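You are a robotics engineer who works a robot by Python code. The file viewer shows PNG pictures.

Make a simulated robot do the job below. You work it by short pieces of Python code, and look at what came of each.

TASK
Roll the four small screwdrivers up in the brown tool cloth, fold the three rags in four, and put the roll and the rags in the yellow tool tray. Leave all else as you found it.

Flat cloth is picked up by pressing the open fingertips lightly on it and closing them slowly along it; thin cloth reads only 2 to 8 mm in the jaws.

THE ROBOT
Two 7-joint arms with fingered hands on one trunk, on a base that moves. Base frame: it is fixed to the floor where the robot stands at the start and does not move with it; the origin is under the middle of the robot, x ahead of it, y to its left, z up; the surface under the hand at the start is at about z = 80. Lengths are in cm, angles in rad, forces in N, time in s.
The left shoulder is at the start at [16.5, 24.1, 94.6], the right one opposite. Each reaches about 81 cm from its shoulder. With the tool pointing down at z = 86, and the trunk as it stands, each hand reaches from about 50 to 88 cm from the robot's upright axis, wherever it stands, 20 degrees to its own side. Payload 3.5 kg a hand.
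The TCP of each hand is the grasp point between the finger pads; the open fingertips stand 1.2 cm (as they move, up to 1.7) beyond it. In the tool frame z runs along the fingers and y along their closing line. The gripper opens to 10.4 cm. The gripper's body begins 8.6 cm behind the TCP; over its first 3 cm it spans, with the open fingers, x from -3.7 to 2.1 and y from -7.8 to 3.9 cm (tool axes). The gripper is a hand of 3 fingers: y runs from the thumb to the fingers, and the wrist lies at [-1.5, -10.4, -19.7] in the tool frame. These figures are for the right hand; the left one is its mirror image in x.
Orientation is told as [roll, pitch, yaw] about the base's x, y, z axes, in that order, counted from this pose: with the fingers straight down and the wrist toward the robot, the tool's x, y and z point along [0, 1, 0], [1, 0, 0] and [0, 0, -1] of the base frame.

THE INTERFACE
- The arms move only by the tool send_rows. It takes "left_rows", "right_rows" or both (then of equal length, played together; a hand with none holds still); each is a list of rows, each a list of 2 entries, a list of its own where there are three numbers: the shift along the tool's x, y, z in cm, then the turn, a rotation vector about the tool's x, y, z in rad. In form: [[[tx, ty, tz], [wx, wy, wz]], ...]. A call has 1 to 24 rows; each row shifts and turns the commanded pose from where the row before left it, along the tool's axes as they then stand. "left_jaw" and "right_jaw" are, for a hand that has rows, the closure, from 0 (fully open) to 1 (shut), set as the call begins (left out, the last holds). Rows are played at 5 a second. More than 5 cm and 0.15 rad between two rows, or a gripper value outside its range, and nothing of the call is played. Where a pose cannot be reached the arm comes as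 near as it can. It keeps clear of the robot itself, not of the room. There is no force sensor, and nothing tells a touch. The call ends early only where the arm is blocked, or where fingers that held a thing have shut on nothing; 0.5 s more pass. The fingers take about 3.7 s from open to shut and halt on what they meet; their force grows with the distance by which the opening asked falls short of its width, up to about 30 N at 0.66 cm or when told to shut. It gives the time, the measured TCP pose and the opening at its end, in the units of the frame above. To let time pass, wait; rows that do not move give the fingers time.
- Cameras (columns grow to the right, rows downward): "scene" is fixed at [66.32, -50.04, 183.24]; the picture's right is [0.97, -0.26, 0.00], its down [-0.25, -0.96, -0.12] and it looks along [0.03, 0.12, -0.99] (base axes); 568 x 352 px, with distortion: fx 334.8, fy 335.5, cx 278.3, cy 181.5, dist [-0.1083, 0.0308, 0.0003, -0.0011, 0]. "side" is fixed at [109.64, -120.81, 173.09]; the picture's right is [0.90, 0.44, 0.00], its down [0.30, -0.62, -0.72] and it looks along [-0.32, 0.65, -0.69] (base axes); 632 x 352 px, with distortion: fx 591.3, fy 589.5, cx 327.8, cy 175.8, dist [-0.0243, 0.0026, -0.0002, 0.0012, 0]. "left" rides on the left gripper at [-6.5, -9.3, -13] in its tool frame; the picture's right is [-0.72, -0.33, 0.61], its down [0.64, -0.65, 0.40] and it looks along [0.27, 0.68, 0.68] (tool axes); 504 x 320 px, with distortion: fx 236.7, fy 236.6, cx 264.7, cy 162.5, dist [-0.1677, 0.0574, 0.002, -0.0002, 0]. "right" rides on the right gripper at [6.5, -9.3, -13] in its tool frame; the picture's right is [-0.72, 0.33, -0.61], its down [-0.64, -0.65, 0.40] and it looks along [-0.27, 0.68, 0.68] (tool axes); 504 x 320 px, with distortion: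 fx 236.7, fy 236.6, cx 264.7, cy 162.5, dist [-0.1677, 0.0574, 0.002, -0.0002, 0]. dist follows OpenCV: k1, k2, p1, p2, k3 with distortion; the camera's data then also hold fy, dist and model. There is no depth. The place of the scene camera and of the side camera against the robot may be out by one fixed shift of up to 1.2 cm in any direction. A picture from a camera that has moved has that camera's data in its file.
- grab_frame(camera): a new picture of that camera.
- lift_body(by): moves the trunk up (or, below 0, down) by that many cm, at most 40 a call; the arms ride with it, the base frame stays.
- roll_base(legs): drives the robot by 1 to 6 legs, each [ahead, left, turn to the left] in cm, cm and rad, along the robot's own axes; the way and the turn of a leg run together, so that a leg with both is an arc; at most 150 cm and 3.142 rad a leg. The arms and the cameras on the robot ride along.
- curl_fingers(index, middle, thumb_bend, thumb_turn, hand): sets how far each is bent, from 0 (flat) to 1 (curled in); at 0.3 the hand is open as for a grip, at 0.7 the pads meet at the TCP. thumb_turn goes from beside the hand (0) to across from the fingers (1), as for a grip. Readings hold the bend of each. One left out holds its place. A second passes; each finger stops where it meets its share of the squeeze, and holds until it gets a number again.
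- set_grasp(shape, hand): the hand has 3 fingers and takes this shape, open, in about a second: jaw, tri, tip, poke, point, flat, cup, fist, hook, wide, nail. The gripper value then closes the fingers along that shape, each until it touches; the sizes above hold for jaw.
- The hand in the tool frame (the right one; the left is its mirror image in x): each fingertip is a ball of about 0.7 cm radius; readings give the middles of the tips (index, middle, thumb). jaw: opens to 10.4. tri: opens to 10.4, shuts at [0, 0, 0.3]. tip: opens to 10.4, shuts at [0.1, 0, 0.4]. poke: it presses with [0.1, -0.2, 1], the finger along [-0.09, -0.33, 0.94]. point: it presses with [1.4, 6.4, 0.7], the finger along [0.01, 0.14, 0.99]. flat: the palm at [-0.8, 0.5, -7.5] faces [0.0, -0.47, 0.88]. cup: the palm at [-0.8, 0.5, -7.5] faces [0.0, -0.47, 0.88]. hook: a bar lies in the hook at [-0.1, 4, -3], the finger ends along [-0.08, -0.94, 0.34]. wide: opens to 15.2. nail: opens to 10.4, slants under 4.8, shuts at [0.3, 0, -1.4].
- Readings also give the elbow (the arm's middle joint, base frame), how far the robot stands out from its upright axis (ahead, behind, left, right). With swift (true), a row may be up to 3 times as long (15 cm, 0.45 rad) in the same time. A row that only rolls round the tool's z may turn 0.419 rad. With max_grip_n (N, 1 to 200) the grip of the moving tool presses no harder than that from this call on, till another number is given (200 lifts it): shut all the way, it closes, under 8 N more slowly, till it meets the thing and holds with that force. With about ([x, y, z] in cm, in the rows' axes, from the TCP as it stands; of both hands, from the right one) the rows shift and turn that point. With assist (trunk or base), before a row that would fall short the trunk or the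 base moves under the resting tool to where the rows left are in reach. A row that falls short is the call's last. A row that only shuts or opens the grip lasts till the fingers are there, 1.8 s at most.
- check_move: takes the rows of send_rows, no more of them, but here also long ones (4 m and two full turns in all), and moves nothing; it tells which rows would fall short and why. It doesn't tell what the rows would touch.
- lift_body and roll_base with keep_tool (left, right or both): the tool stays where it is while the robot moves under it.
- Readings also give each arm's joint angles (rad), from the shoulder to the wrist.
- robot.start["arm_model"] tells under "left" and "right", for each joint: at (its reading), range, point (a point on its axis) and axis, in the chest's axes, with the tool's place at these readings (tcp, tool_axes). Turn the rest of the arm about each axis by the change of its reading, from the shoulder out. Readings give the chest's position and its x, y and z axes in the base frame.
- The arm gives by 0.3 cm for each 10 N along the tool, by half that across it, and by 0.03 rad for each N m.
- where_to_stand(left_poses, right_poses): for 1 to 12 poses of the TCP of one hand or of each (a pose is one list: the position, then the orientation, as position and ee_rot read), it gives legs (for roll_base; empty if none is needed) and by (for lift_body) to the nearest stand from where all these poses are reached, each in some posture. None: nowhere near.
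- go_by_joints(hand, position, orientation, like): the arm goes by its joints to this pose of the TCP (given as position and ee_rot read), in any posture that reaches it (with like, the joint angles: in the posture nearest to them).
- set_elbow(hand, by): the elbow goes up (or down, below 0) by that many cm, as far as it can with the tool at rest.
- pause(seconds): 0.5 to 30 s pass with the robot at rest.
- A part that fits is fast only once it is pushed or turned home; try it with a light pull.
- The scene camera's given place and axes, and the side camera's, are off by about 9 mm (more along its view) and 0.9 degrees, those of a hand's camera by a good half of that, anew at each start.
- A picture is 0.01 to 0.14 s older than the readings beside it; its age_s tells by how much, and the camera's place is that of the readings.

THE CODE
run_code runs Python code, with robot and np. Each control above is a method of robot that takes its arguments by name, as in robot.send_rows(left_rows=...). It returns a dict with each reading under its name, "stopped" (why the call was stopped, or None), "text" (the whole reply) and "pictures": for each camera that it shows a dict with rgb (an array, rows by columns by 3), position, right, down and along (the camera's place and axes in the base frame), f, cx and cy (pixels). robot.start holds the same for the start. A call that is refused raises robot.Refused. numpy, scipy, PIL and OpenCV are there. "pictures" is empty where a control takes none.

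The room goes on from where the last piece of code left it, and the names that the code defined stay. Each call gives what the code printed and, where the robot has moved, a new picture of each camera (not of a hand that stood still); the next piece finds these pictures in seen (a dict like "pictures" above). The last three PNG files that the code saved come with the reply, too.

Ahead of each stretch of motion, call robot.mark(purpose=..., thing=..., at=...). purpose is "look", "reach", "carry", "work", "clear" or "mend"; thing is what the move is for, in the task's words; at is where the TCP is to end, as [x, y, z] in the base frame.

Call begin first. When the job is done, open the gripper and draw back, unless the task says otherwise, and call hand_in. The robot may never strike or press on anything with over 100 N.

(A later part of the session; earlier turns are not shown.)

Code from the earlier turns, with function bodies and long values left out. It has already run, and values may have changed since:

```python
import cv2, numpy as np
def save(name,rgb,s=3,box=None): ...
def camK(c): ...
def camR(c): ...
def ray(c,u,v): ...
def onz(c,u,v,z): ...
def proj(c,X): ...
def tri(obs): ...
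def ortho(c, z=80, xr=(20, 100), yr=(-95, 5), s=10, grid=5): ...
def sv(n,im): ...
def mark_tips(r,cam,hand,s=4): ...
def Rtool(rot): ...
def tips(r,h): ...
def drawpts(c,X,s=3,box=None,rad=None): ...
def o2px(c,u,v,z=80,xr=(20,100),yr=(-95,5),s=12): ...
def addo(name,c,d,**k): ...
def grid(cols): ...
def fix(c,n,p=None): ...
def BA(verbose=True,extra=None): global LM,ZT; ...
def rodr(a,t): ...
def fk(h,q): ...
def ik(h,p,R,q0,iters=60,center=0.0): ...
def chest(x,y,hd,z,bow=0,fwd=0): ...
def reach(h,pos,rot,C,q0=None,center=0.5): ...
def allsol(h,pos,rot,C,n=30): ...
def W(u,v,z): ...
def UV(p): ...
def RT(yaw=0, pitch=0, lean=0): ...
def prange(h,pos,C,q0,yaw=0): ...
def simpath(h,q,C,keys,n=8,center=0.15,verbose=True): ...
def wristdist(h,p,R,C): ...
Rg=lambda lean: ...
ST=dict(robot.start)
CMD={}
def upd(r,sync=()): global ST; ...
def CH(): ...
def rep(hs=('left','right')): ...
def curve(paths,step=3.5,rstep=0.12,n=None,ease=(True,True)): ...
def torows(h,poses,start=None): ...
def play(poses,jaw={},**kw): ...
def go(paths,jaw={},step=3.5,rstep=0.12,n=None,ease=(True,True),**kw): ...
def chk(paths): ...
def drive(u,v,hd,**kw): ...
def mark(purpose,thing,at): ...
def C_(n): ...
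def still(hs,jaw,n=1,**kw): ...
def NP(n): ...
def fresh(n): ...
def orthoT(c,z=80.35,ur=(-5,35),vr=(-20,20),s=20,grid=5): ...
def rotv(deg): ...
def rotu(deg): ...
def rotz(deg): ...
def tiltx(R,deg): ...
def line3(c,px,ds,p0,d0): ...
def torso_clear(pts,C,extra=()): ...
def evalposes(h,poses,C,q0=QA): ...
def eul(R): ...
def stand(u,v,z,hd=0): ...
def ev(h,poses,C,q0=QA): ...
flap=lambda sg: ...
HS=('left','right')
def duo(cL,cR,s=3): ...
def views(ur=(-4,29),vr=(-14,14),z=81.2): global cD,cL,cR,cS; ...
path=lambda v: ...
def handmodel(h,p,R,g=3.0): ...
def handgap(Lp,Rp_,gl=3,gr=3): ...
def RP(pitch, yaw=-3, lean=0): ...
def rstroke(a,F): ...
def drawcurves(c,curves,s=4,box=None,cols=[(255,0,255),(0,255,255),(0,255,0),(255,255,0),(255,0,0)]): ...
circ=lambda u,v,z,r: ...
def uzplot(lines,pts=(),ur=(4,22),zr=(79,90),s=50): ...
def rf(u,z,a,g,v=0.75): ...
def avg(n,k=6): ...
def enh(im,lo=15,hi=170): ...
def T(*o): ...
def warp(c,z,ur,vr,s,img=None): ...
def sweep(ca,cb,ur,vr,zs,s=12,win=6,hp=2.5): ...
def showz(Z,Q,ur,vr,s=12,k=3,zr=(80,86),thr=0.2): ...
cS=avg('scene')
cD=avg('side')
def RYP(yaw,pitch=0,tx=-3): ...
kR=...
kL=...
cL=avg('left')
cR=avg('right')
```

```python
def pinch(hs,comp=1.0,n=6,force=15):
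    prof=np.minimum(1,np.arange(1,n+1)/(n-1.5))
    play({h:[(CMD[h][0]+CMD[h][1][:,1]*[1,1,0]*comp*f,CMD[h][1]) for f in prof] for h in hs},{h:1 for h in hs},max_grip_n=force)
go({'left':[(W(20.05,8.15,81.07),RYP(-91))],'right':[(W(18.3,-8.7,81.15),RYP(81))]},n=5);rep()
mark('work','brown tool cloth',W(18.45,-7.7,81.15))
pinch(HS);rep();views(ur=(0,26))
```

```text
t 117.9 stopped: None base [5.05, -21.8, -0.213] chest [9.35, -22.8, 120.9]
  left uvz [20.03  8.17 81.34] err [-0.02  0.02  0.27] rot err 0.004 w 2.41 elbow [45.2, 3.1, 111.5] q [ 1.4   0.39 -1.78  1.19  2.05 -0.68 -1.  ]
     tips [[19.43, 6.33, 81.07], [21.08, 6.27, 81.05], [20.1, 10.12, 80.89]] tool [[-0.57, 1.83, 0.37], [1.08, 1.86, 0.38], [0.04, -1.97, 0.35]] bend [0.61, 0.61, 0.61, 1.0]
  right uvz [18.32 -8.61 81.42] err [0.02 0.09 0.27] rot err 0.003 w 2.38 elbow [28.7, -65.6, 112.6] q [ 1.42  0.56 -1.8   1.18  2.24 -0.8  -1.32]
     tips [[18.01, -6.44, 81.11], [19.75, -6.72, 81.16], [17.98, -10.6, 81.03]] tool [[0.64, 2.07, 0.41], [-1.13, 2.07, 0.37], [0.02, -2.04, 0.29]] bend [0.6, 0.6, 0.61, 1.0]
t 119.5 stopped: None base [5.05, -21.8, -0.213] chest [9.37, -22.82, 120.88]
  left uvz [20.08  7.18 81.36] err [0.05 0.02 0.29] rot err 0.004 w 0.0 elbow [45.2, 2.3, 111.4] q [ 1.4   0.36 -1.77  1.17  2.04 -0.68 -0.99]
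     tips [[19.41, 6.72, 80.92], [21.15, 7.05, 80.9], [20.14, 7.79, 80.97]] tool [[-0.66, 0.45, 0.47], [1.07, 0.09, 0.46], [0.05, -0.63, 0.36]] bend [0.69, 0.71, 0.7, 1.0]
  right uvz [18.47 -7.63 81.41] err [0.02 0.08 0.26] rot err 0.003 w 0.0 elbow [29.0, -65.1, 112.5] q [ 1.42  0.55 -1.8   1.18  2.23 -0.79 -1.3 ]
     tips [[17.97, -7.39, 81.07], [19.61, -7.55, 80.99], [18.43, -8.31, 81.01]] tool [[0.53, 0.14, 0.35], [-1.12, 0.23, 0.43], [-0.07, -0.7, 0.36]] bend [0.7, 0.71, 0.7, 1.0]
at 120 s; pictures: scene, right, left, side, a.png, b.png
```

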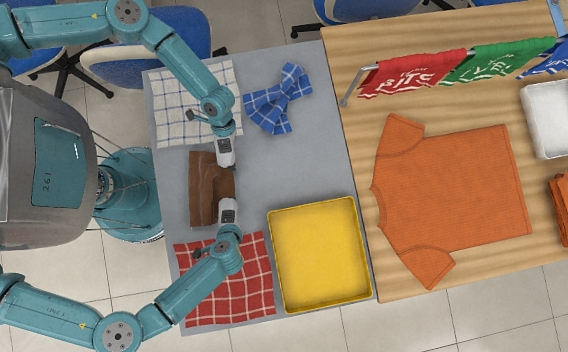

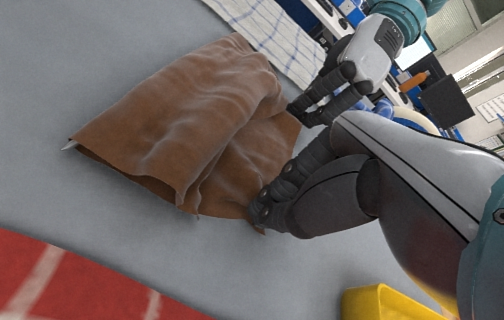

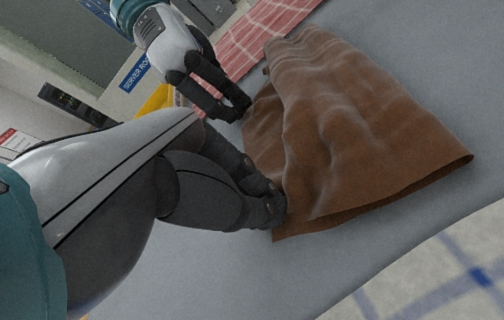

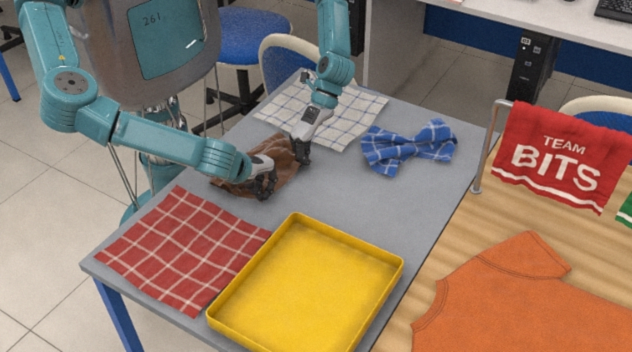

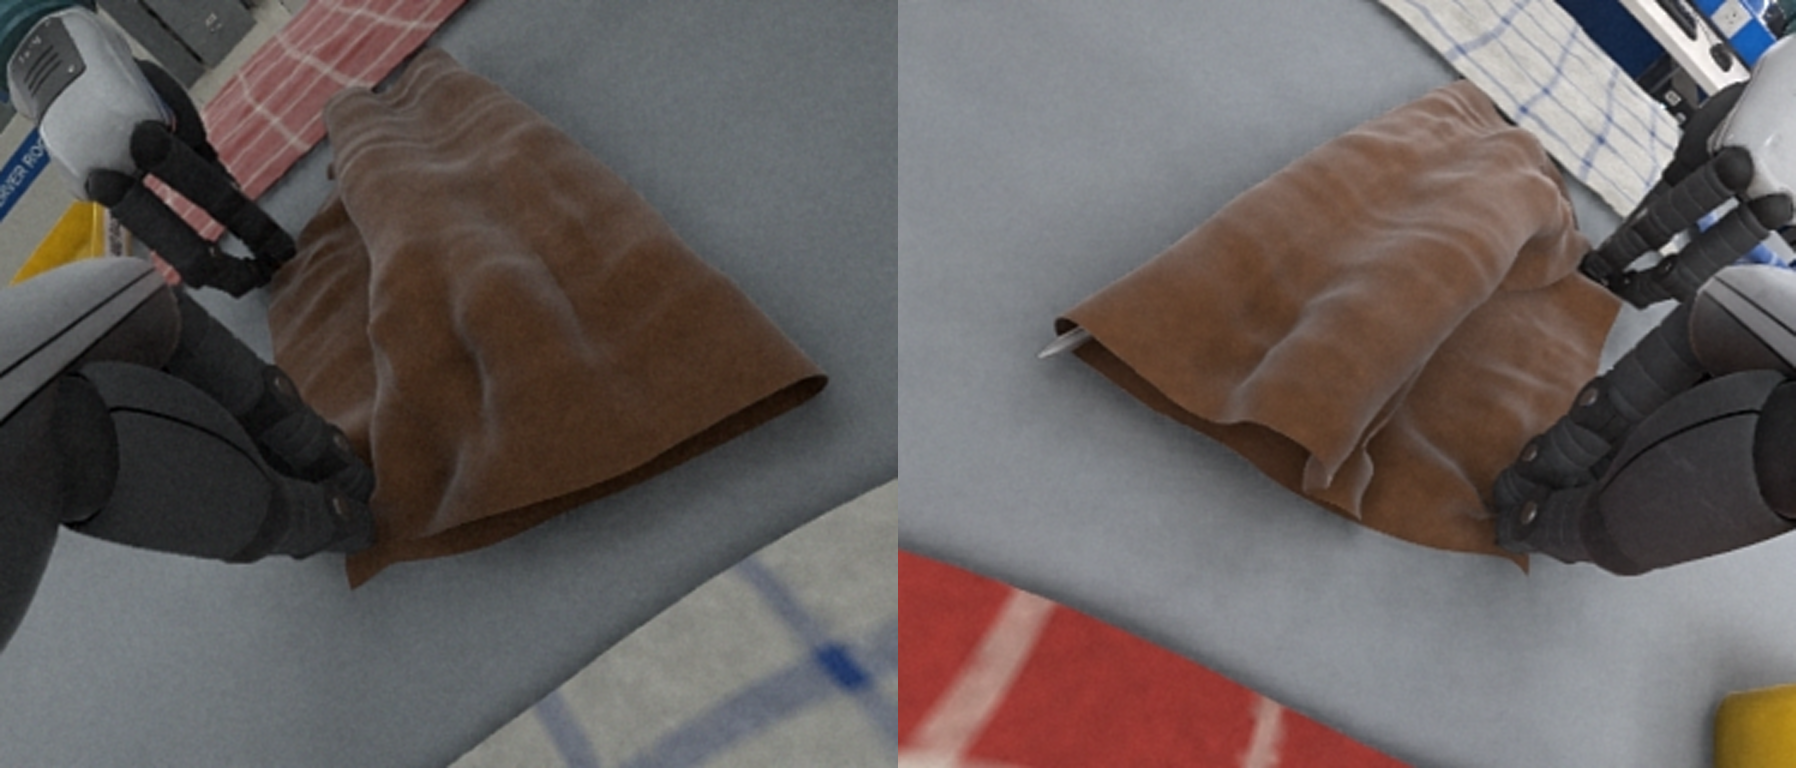

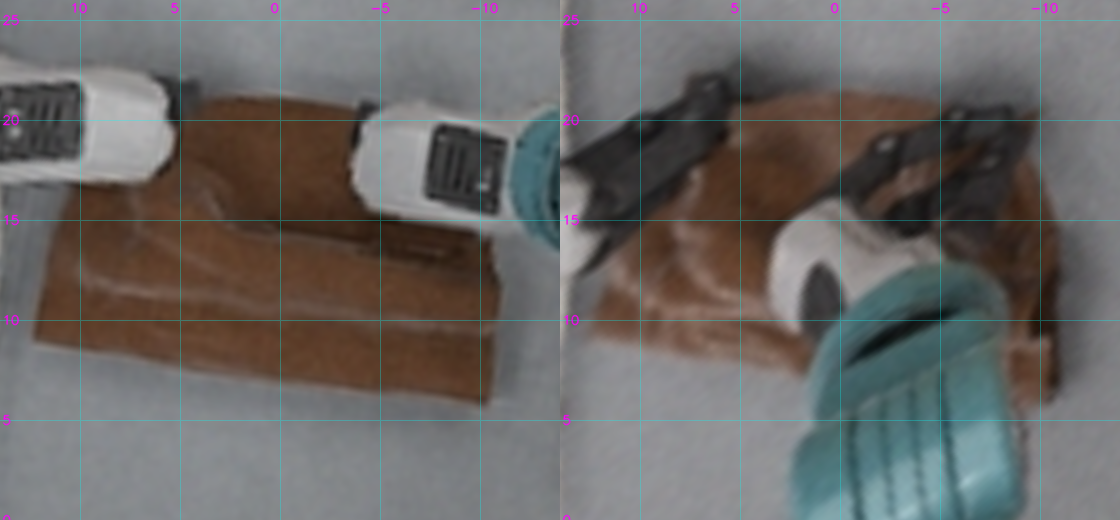

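```python
mark('work','brown tool cloth',W(28.1,-5.6,82.3))
go({'left':[(W(21.5,7.5,82),RYP(-91,-2)),(W(28.3,9.2,82.3),RYP(-87,-15))],'right':[(W(20,-7.35,82),RYP(82,-2)),(W(28.1,-5.7,82.3),RYP(86,-15))]},step=1.3);rep();views(ur=(5,35))
```

```text
t 122.3 stopped: None base [5.05, -21.8, -0.213] chest [9.42, -22.83, 120.96]
  left uvz [28.31  9.3  82.38] err [0.02 0.1  0.08] rot err 0.007 w 0.0 elbow [45.3, 2.4, 111.9] q [ 1.41  0.36 -1.77  1.07  1.96 -0.52 -1.08]
     tips [[27.82, 8.8, 81.78], [29.57, 9.01, 82.43], [28.5, 9.69, 82.2]] tool [[-0.66, 0.45, 0.47], [1.21, 0.35, 0.29], [0.16, -0.39, 0.2]] bend [0.69, 0.71, 0.71, 1.0]
  right uvz [28.03 -5.59 82.3 ] err [-0.06  0.11  0.  ] rot err 0.002 w 0.0 elbow [32.5, -58.5, 110.8] q [ 1.36  0.29 -1.65  0.73  2.26 -0.84 -1.68]
     tips [[27.53, -5.98, 82.04], [29.3, -5.28, 82.14], [28.49, -6.06, 82.05]] tool [[0.53, -0.43, 0.1], [-1.16, 0.37, 0.5], [-0.41, -0.46, 0.34]] bend [0.72, 0.7, 0.7, 1.0]
at 122 s; pictures: scene, right, left, side, a.png, b.png
```

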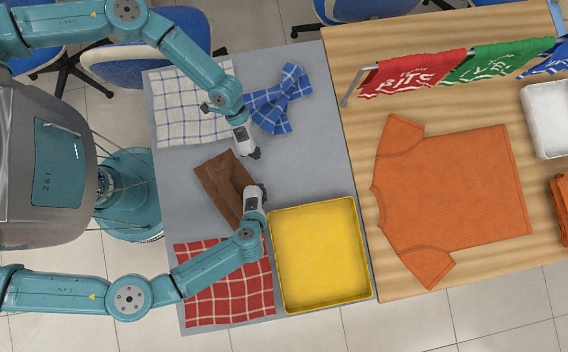

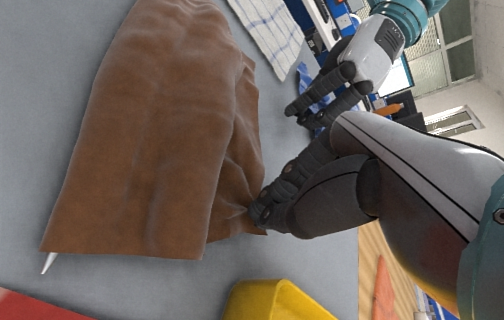

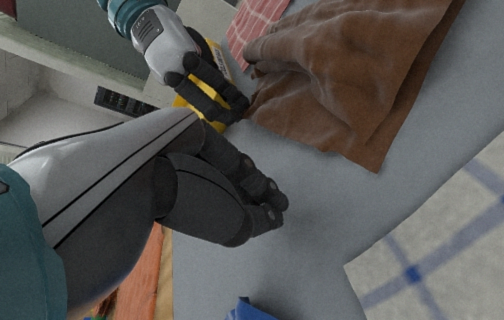

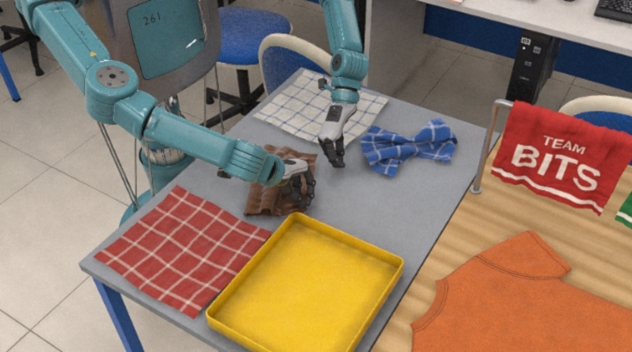

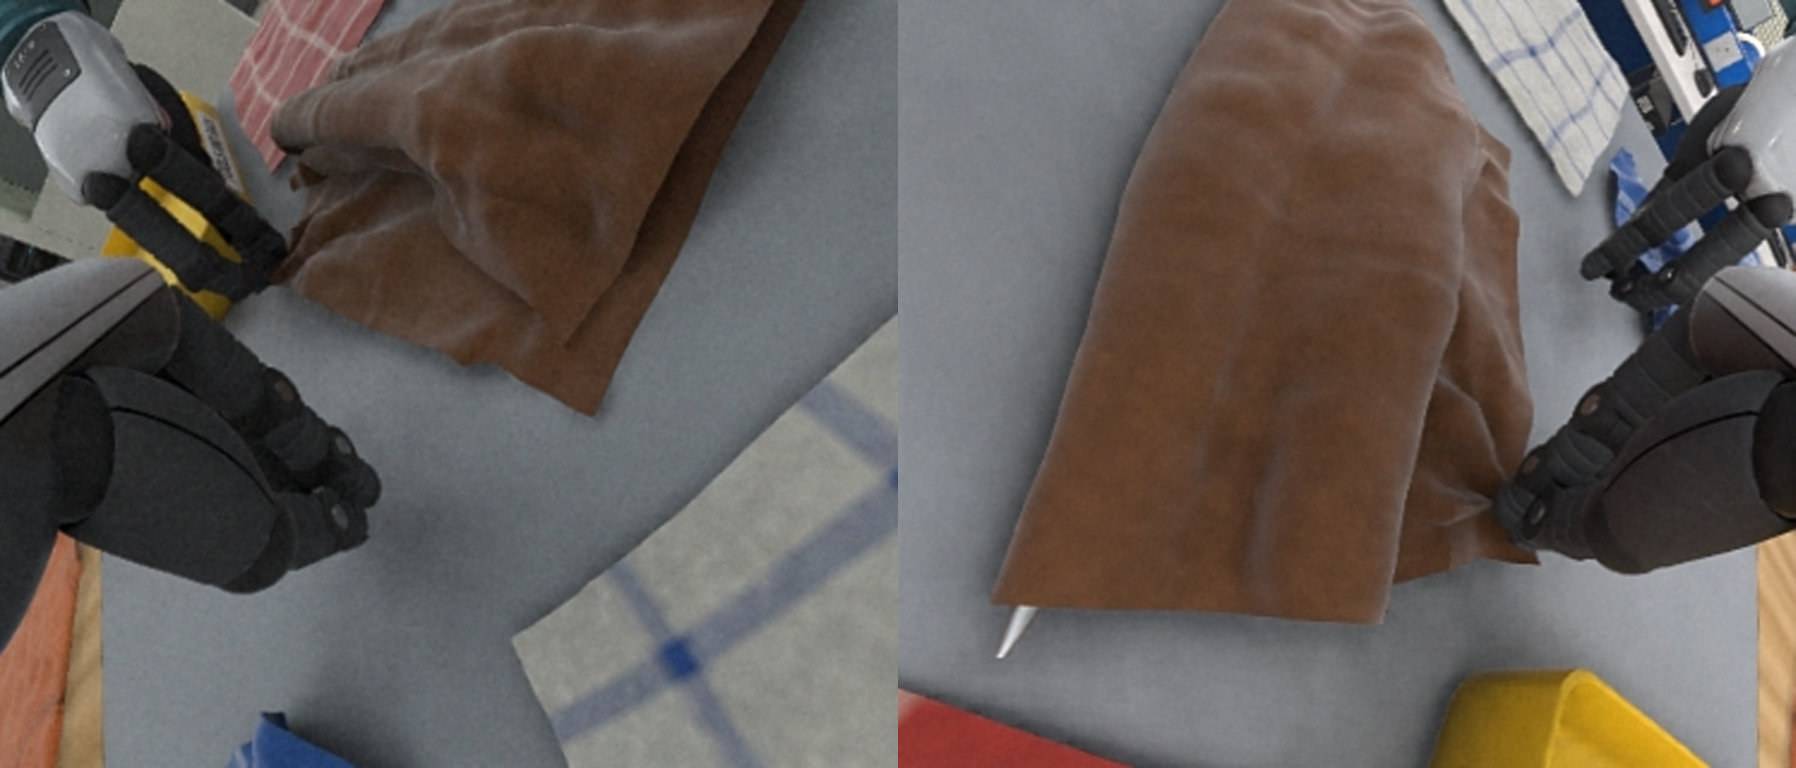

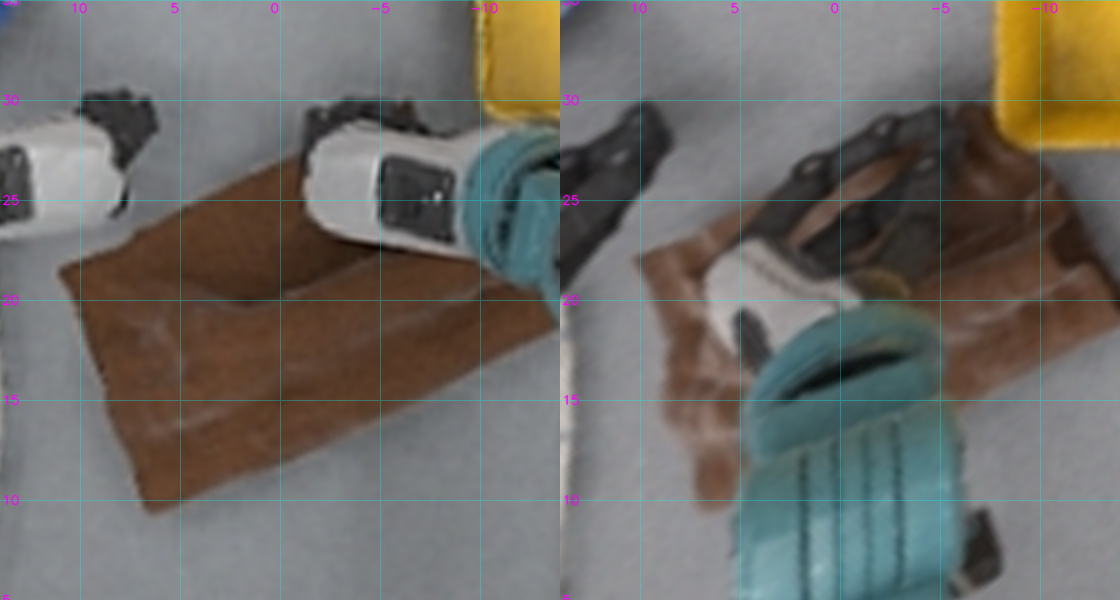

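```python
cL=avg('left');cR=avg('right');cS=avg('scene')
sv('a.png',np.hstack([enh(orthoT(cL,80.45,(8,32),(-14,14),s=28)),enh(orthoT(cS,80.45,(8,32),(-14,14),s=28))]))
save('b.png',enh(cR['rgb']),7,(190,150,320,260))
```

```text
at 122 s; pictures: a.png, b.png
```

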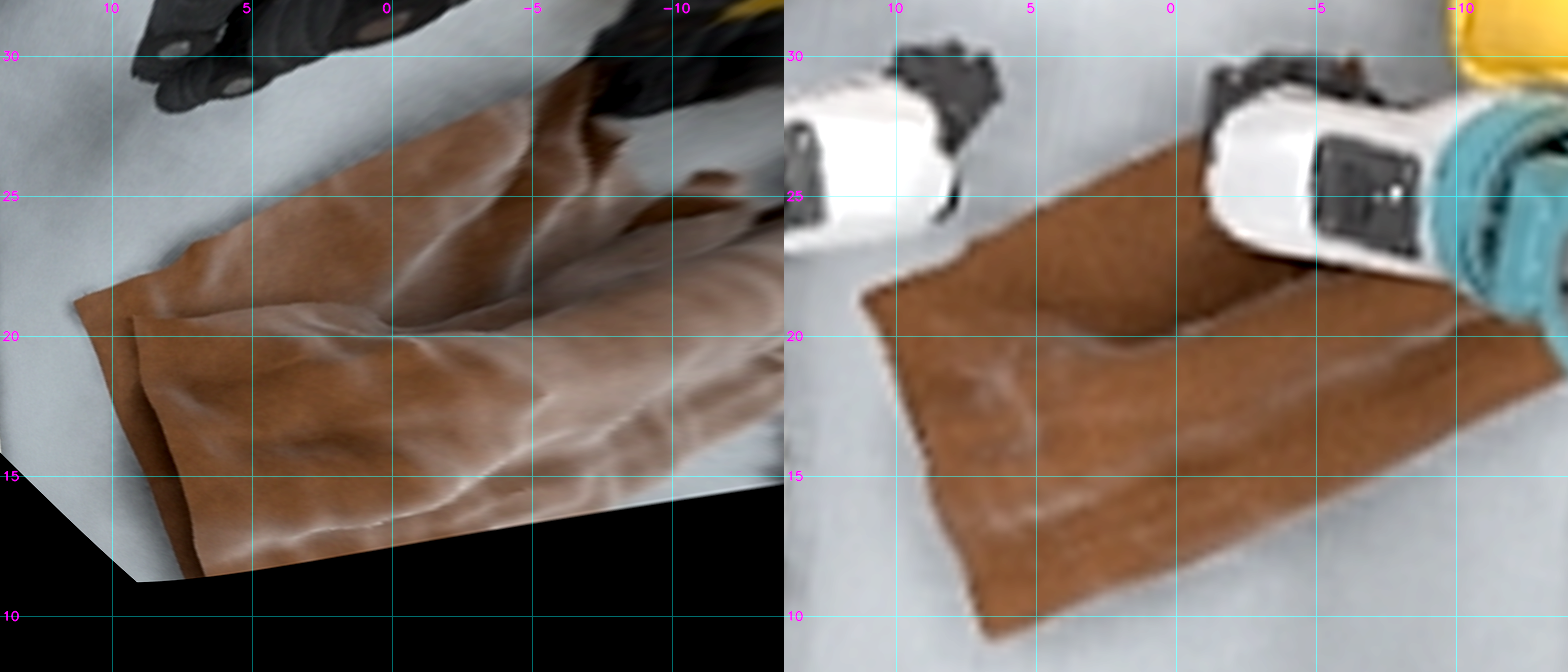

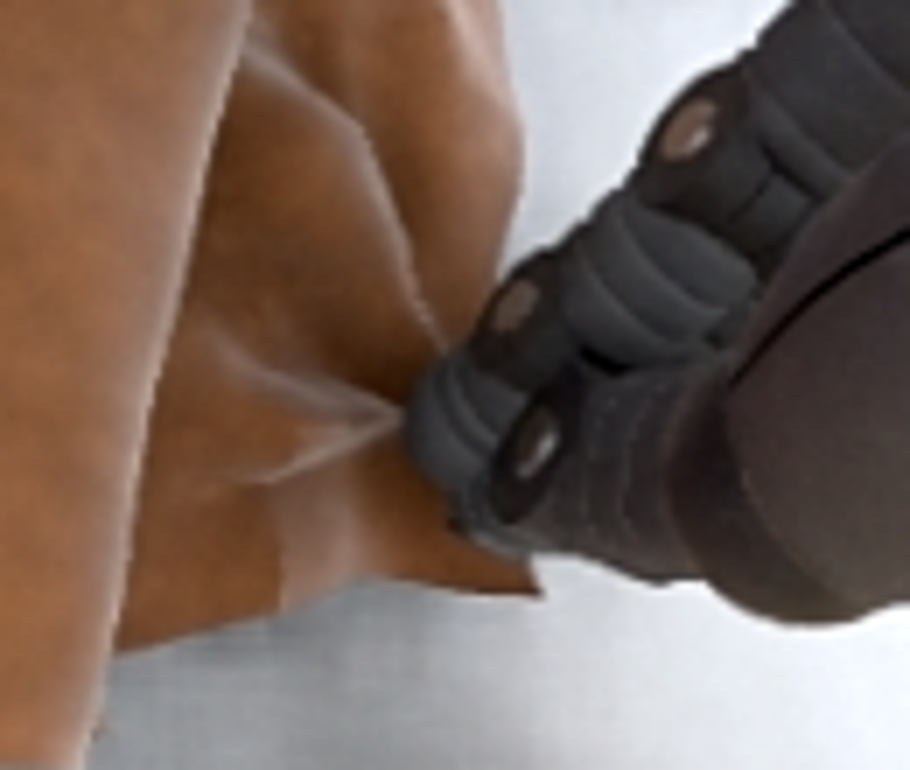

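```python
mark('mend','brown tool cloth',W(22.2,5.2,80.97))
Rq=RYP(-74,0,-1.3)
go({'left':[(W(25.5,7.6,83.6),RYP(-81,-7,-2)),(W(22.3,5.3,83),Rq),(W(22.2,5.15,80.97),Rq)]},jaw={'left':0.70},step=1.5);rep(['left'])
cL=fresh('left');save('c.png',enh(cL['rgb']),6,(200,130,400,290))
pinch(['left'],1.4,7,12);rep();views(ur=(5,35))
```

```text
t 124.5 stopped: None base [5.05, -21.8, -0.213] chest [9.36, -22.81, 120.98]
  left uvz [22.26  5.19 81.29] err [0.06 0.03 0.32] rot err 0.005 w 2.87 elbow [46.0, -0.2, 114.1] q [ 1.51  0.28 -1.99  1.19  1.9  -0.44 -0.48]
     tips [[22.25, 2.9, 80.97], [23.97, 3.39, 81.04], [21.52, 7.5, 80.92]] tool [[-0.64, 2.19, 0.37], [1.15, 2.19, 0.31], [-0.08, -2.43, 0.31]] bend [0.58, 0.58, 0.59, 1.0]
t 126.2 stopped: None base [5.05, -21.8, -0.213] chest [9.36, -22.8, 120.96]
  left uvz [22.6   3.86 81.3 ] err [0.02 0.06 0.33] rot err 0.005 w 0.0 elbow [45.8, -1.5, 113.7] q [ 1.5   0.23 -1.97  1.13  1.91 -0.46 -0.49]
     tips [[22.13, 3.44, 80.89], [23.69, 3.92, 81.01], [22.47, 4.74, 80.79]] tool [[-0.57, 0.27, 0.41], [1.06, 0.24, 0.3], [0.11, -0.89, 0.49]] bend [0.7, 0.71, 0.7, 1.0]
  right uvz [27.97 -5.57 82.32] err [-0.12  0.14  0.02] rot err 0.002 w 0.0 elbow [32.5, -58.5, 110.8] q [ 1.36  0.29 -1.65  0.73  2.26 -0.84 -1.68]
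     tips [[27.46, -5.96, 82.06], [29.24, -5.25, 82.16], [28.43, -6.04, 82.07]] tool [[0.53, -0.43, 0.1], [-1.16, 0.37, 0.5], [-0.41, -0.46, 0.34]] bend [0.72, 0.7, 0.7, 1.0]
at 126 s; pictures: scene, left, side, c.png, a.png, b.png
```

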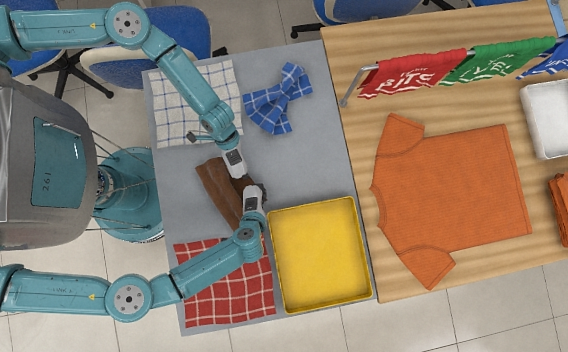

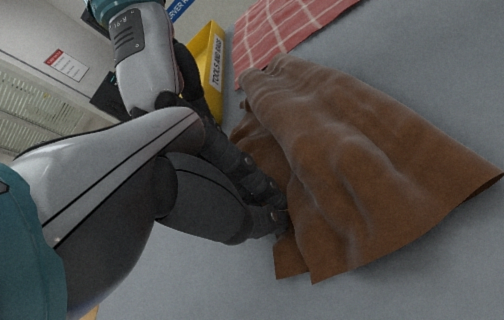

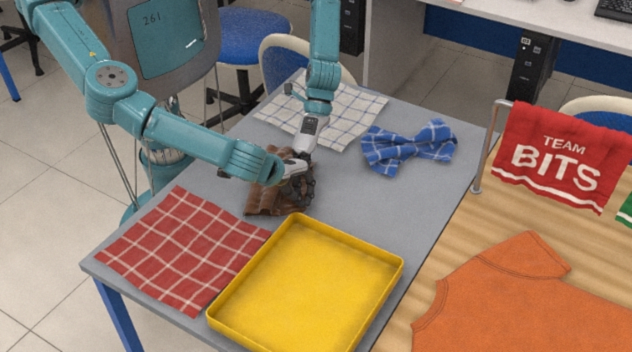

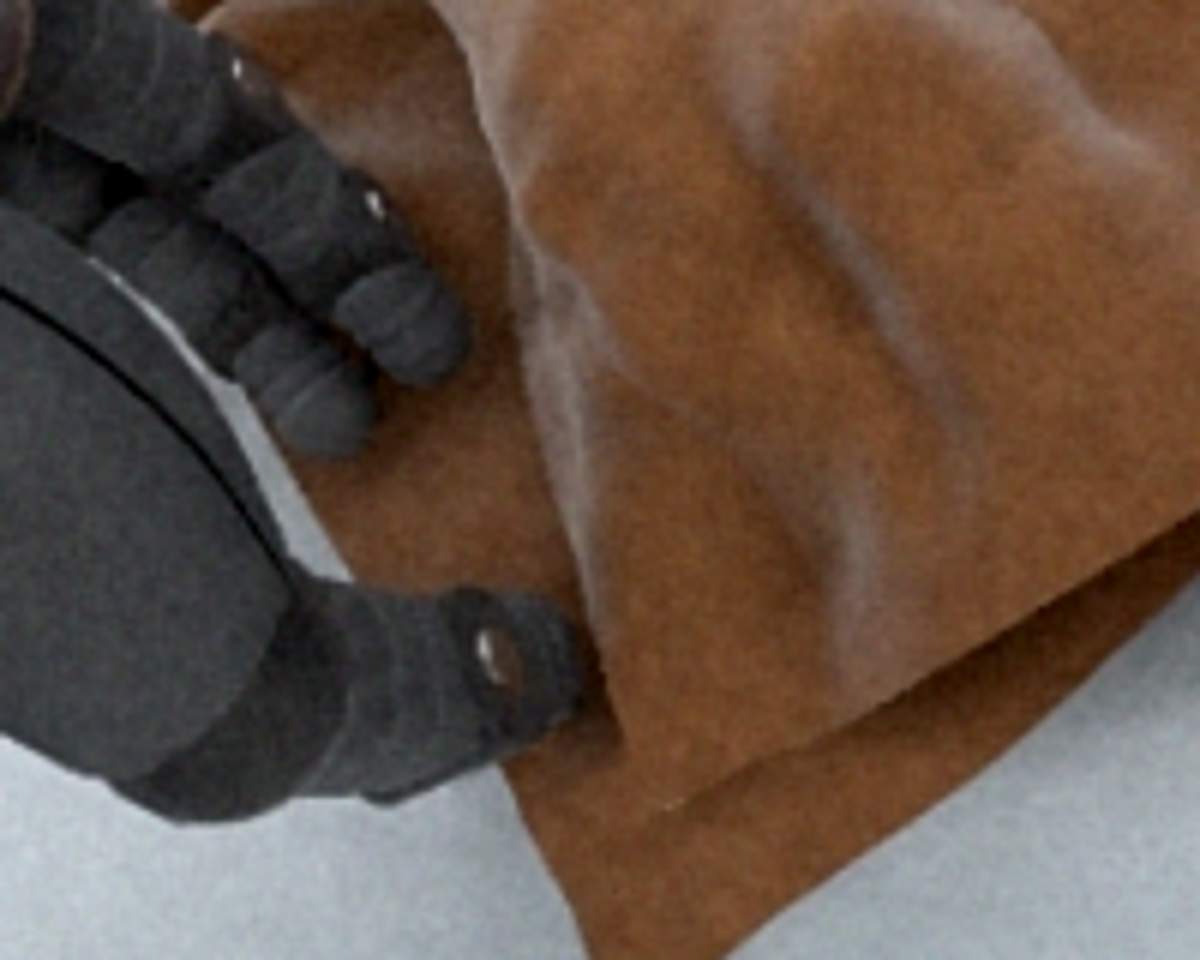

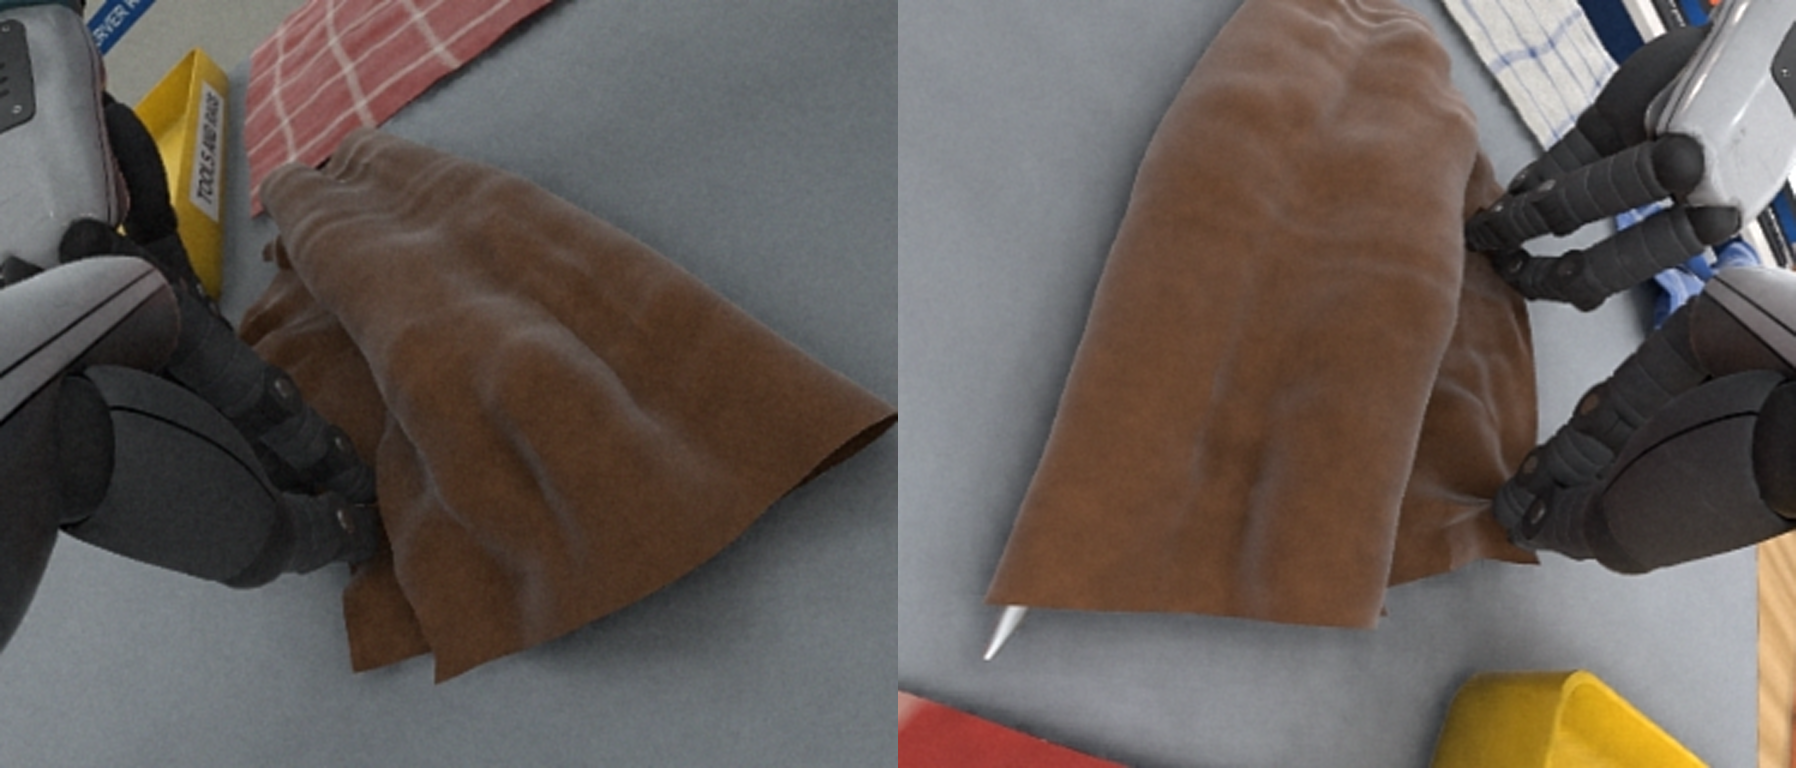

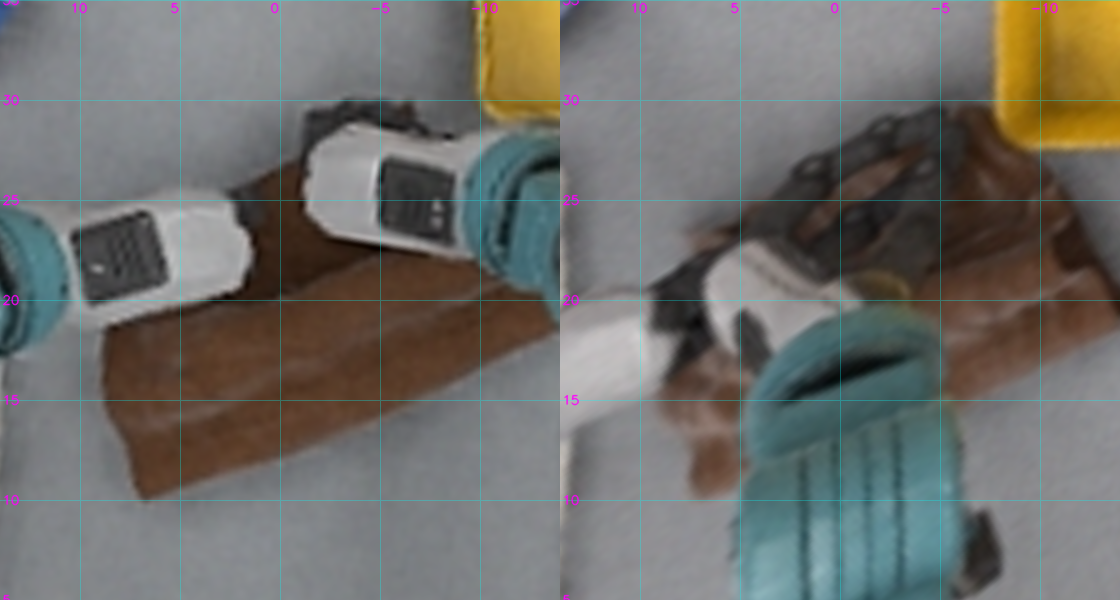

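```python
pl=curve({'left':[(W(23.4,4.15,81.8),RYP(-76,-2,-1.3)),(W(25.6,4.85,82.2),RYP(-83,-8,-1.3)),(W(28.2,5.2,82.3),RYP(-90,-15,-1.3))]},step=0.8)
print([handgap(a,CMD['right'],.5,.5)[0] for a in pl['left']])
mark('work','brown tool cloth',W(28.2,5.2,82.3));play(pl);rep();views(ur=(5,35))
```

```text
[3.1, 3.2, 3.3, 3.5, 3.6, 3.6, 3.7, 3.7, 3.8, 3.8]
t 128.7 stopped: None base [5.05, -21.8, -0.213] chest [9.42, -22.83, 120.96]
  left uvz [28.19  5.35 82.28] err [ 0.    0.15 -0.02] rot err 0.005 w 0.0 elbow [45.2, -1.9, 111.6] q [ 1.41  0.22 -1.75  0.94  1.94 -0.58 -1.08]
     tips [[27.7, 5.17, 81.81], [29.34, 5.14, 82.27], [28.41, 6.14, 81.89]] tool [[-0.59, 0.17, 0.33], [1.11, 0.2, 0.31], [0.11, -0.8, 0.42]] bend [0.7, 0.71, 0.7, 1.0]
  right uvz [28.02 -5.58 82.29] err [-0.07  0.12 -0.01] rot err 0.002 w 0.0 elbow [32.5, -58.5, 110.8] q [ 1.36  0.29 -1.65  0.73  2.26 -0.84 -1.68]
     tips [[27.49, -6.05, 82.02], [29.29, -5.27, 82.13], [28.48, -6.05, 82.04]] tool [[0.55, -0.51, 0.1], [-1.16, 0.37, 0.5], [-0.41, -0.46, 0.34]] bend [0.72, 0.7, 0.7, 1.0]
at 129 s; pictures: scene, left, side, a.png, b.png
```

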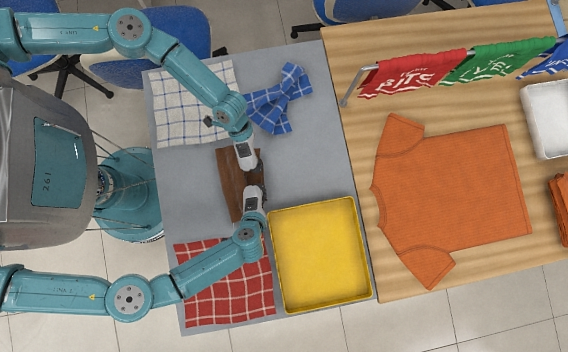

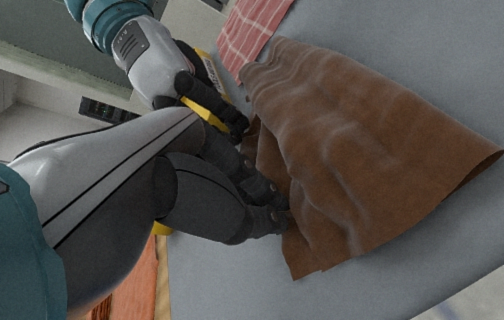

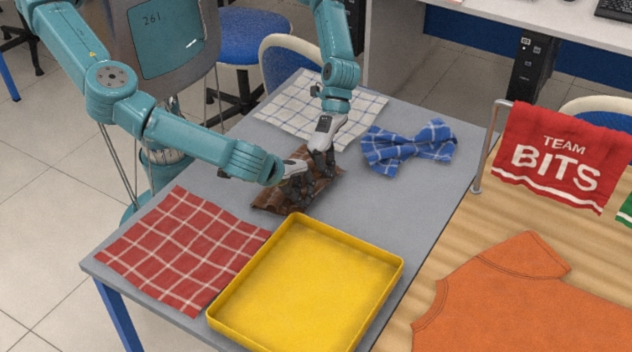

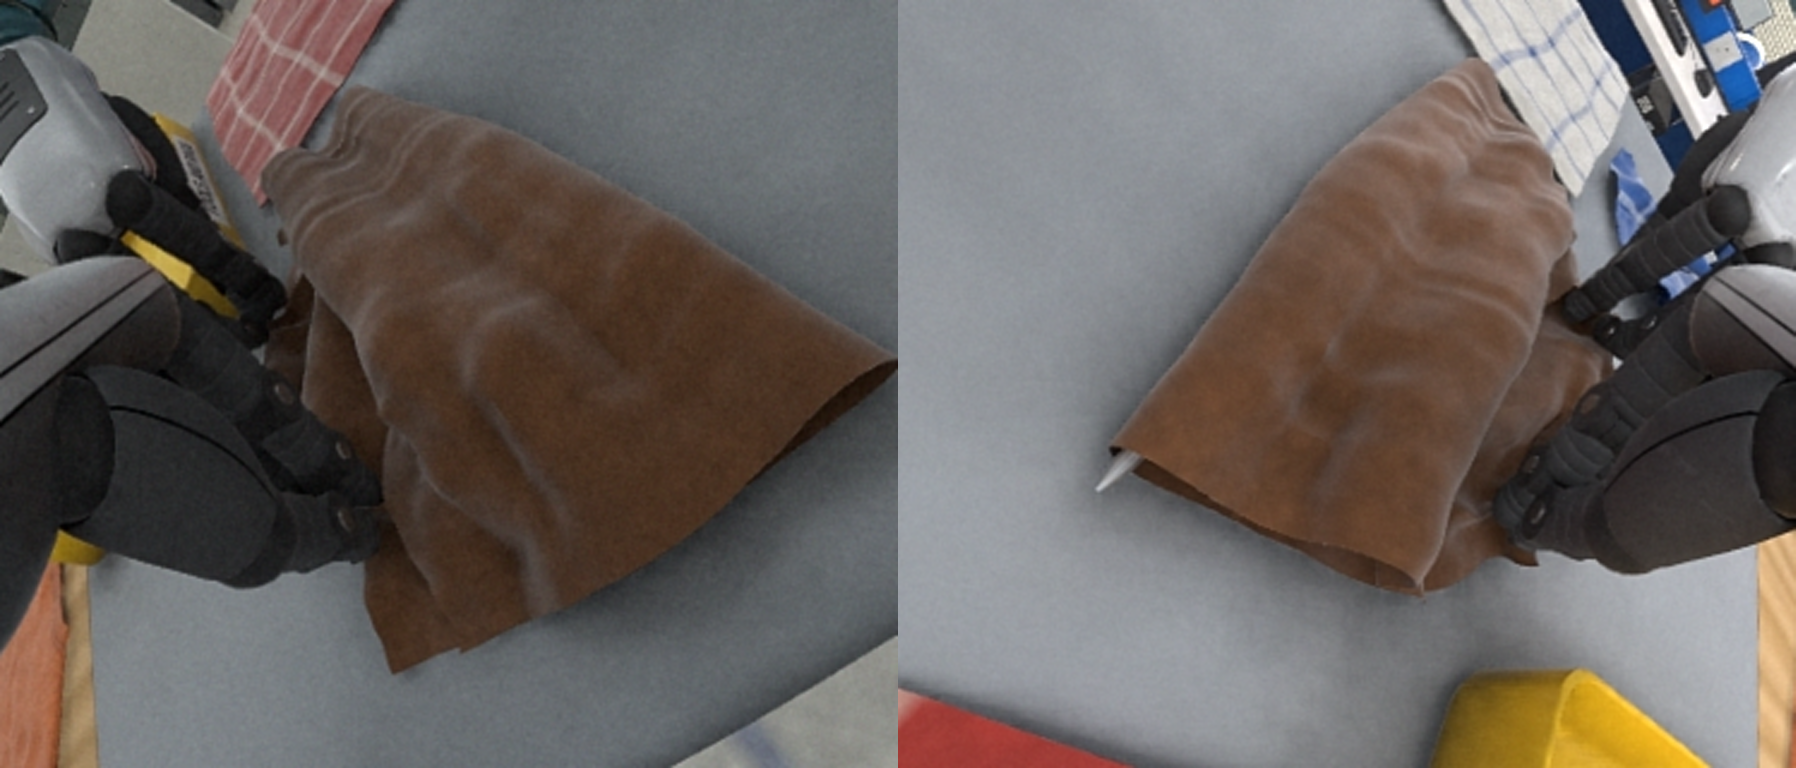

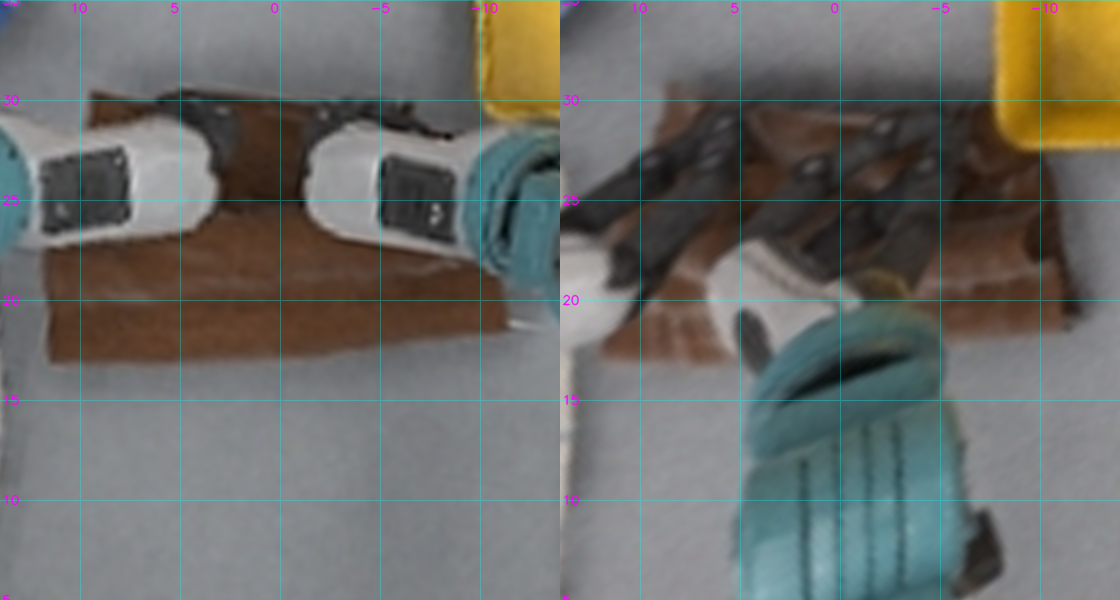

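```python
rep(('left','right'))
views((0,40),(-20,20),81)
```

```text
t 128.7 stopped: None base [5.05, -21.8, -0.213] chest [9.42, -22.83, 120.96]
  left uvz [28.19  5.35 82.28] err [ 0.    0.15 -0.02] rot err 0.005 w 0.0 elbow [45.2, -1.9, 111.6] q [ 1.41  0.22 -1.75  0.94  1.94 -0.58 -1.08]
     tips [[27.7, 5.17, 81.81], [29.34, 5.14, 82.27], [28.41, 6.14, 81.89]] tool [[-0.59, 0.17, 0.33], [1.11, 0.2, 0.31], [0.11, -0.8, 0.42]] bend [0.7, 0.71, 0.7, 1.0]
  right uvz [28.02 -5.58 82.29] err [-0.07  0.12 -0.01] rot err 0.002 w 0.0 elbow [32.5, -58.5, 110.8] q [ 1.36  0.29 -1.65  0.73  2.26 -0.84 -1.68]
     tips [[27.49, -6.05, 82.02], [29.29, -5.27, 82.13], [28.48, -6.05, 82.04]] tool [[0.55, -0.51, 0.1], [-1.16, 0.37, 0.5], [-0.41, -0.46, 0.34]] bend [0.72, 0.7, 0.7, 1.0]
at 129 s; pictures: a.png, b.png
```

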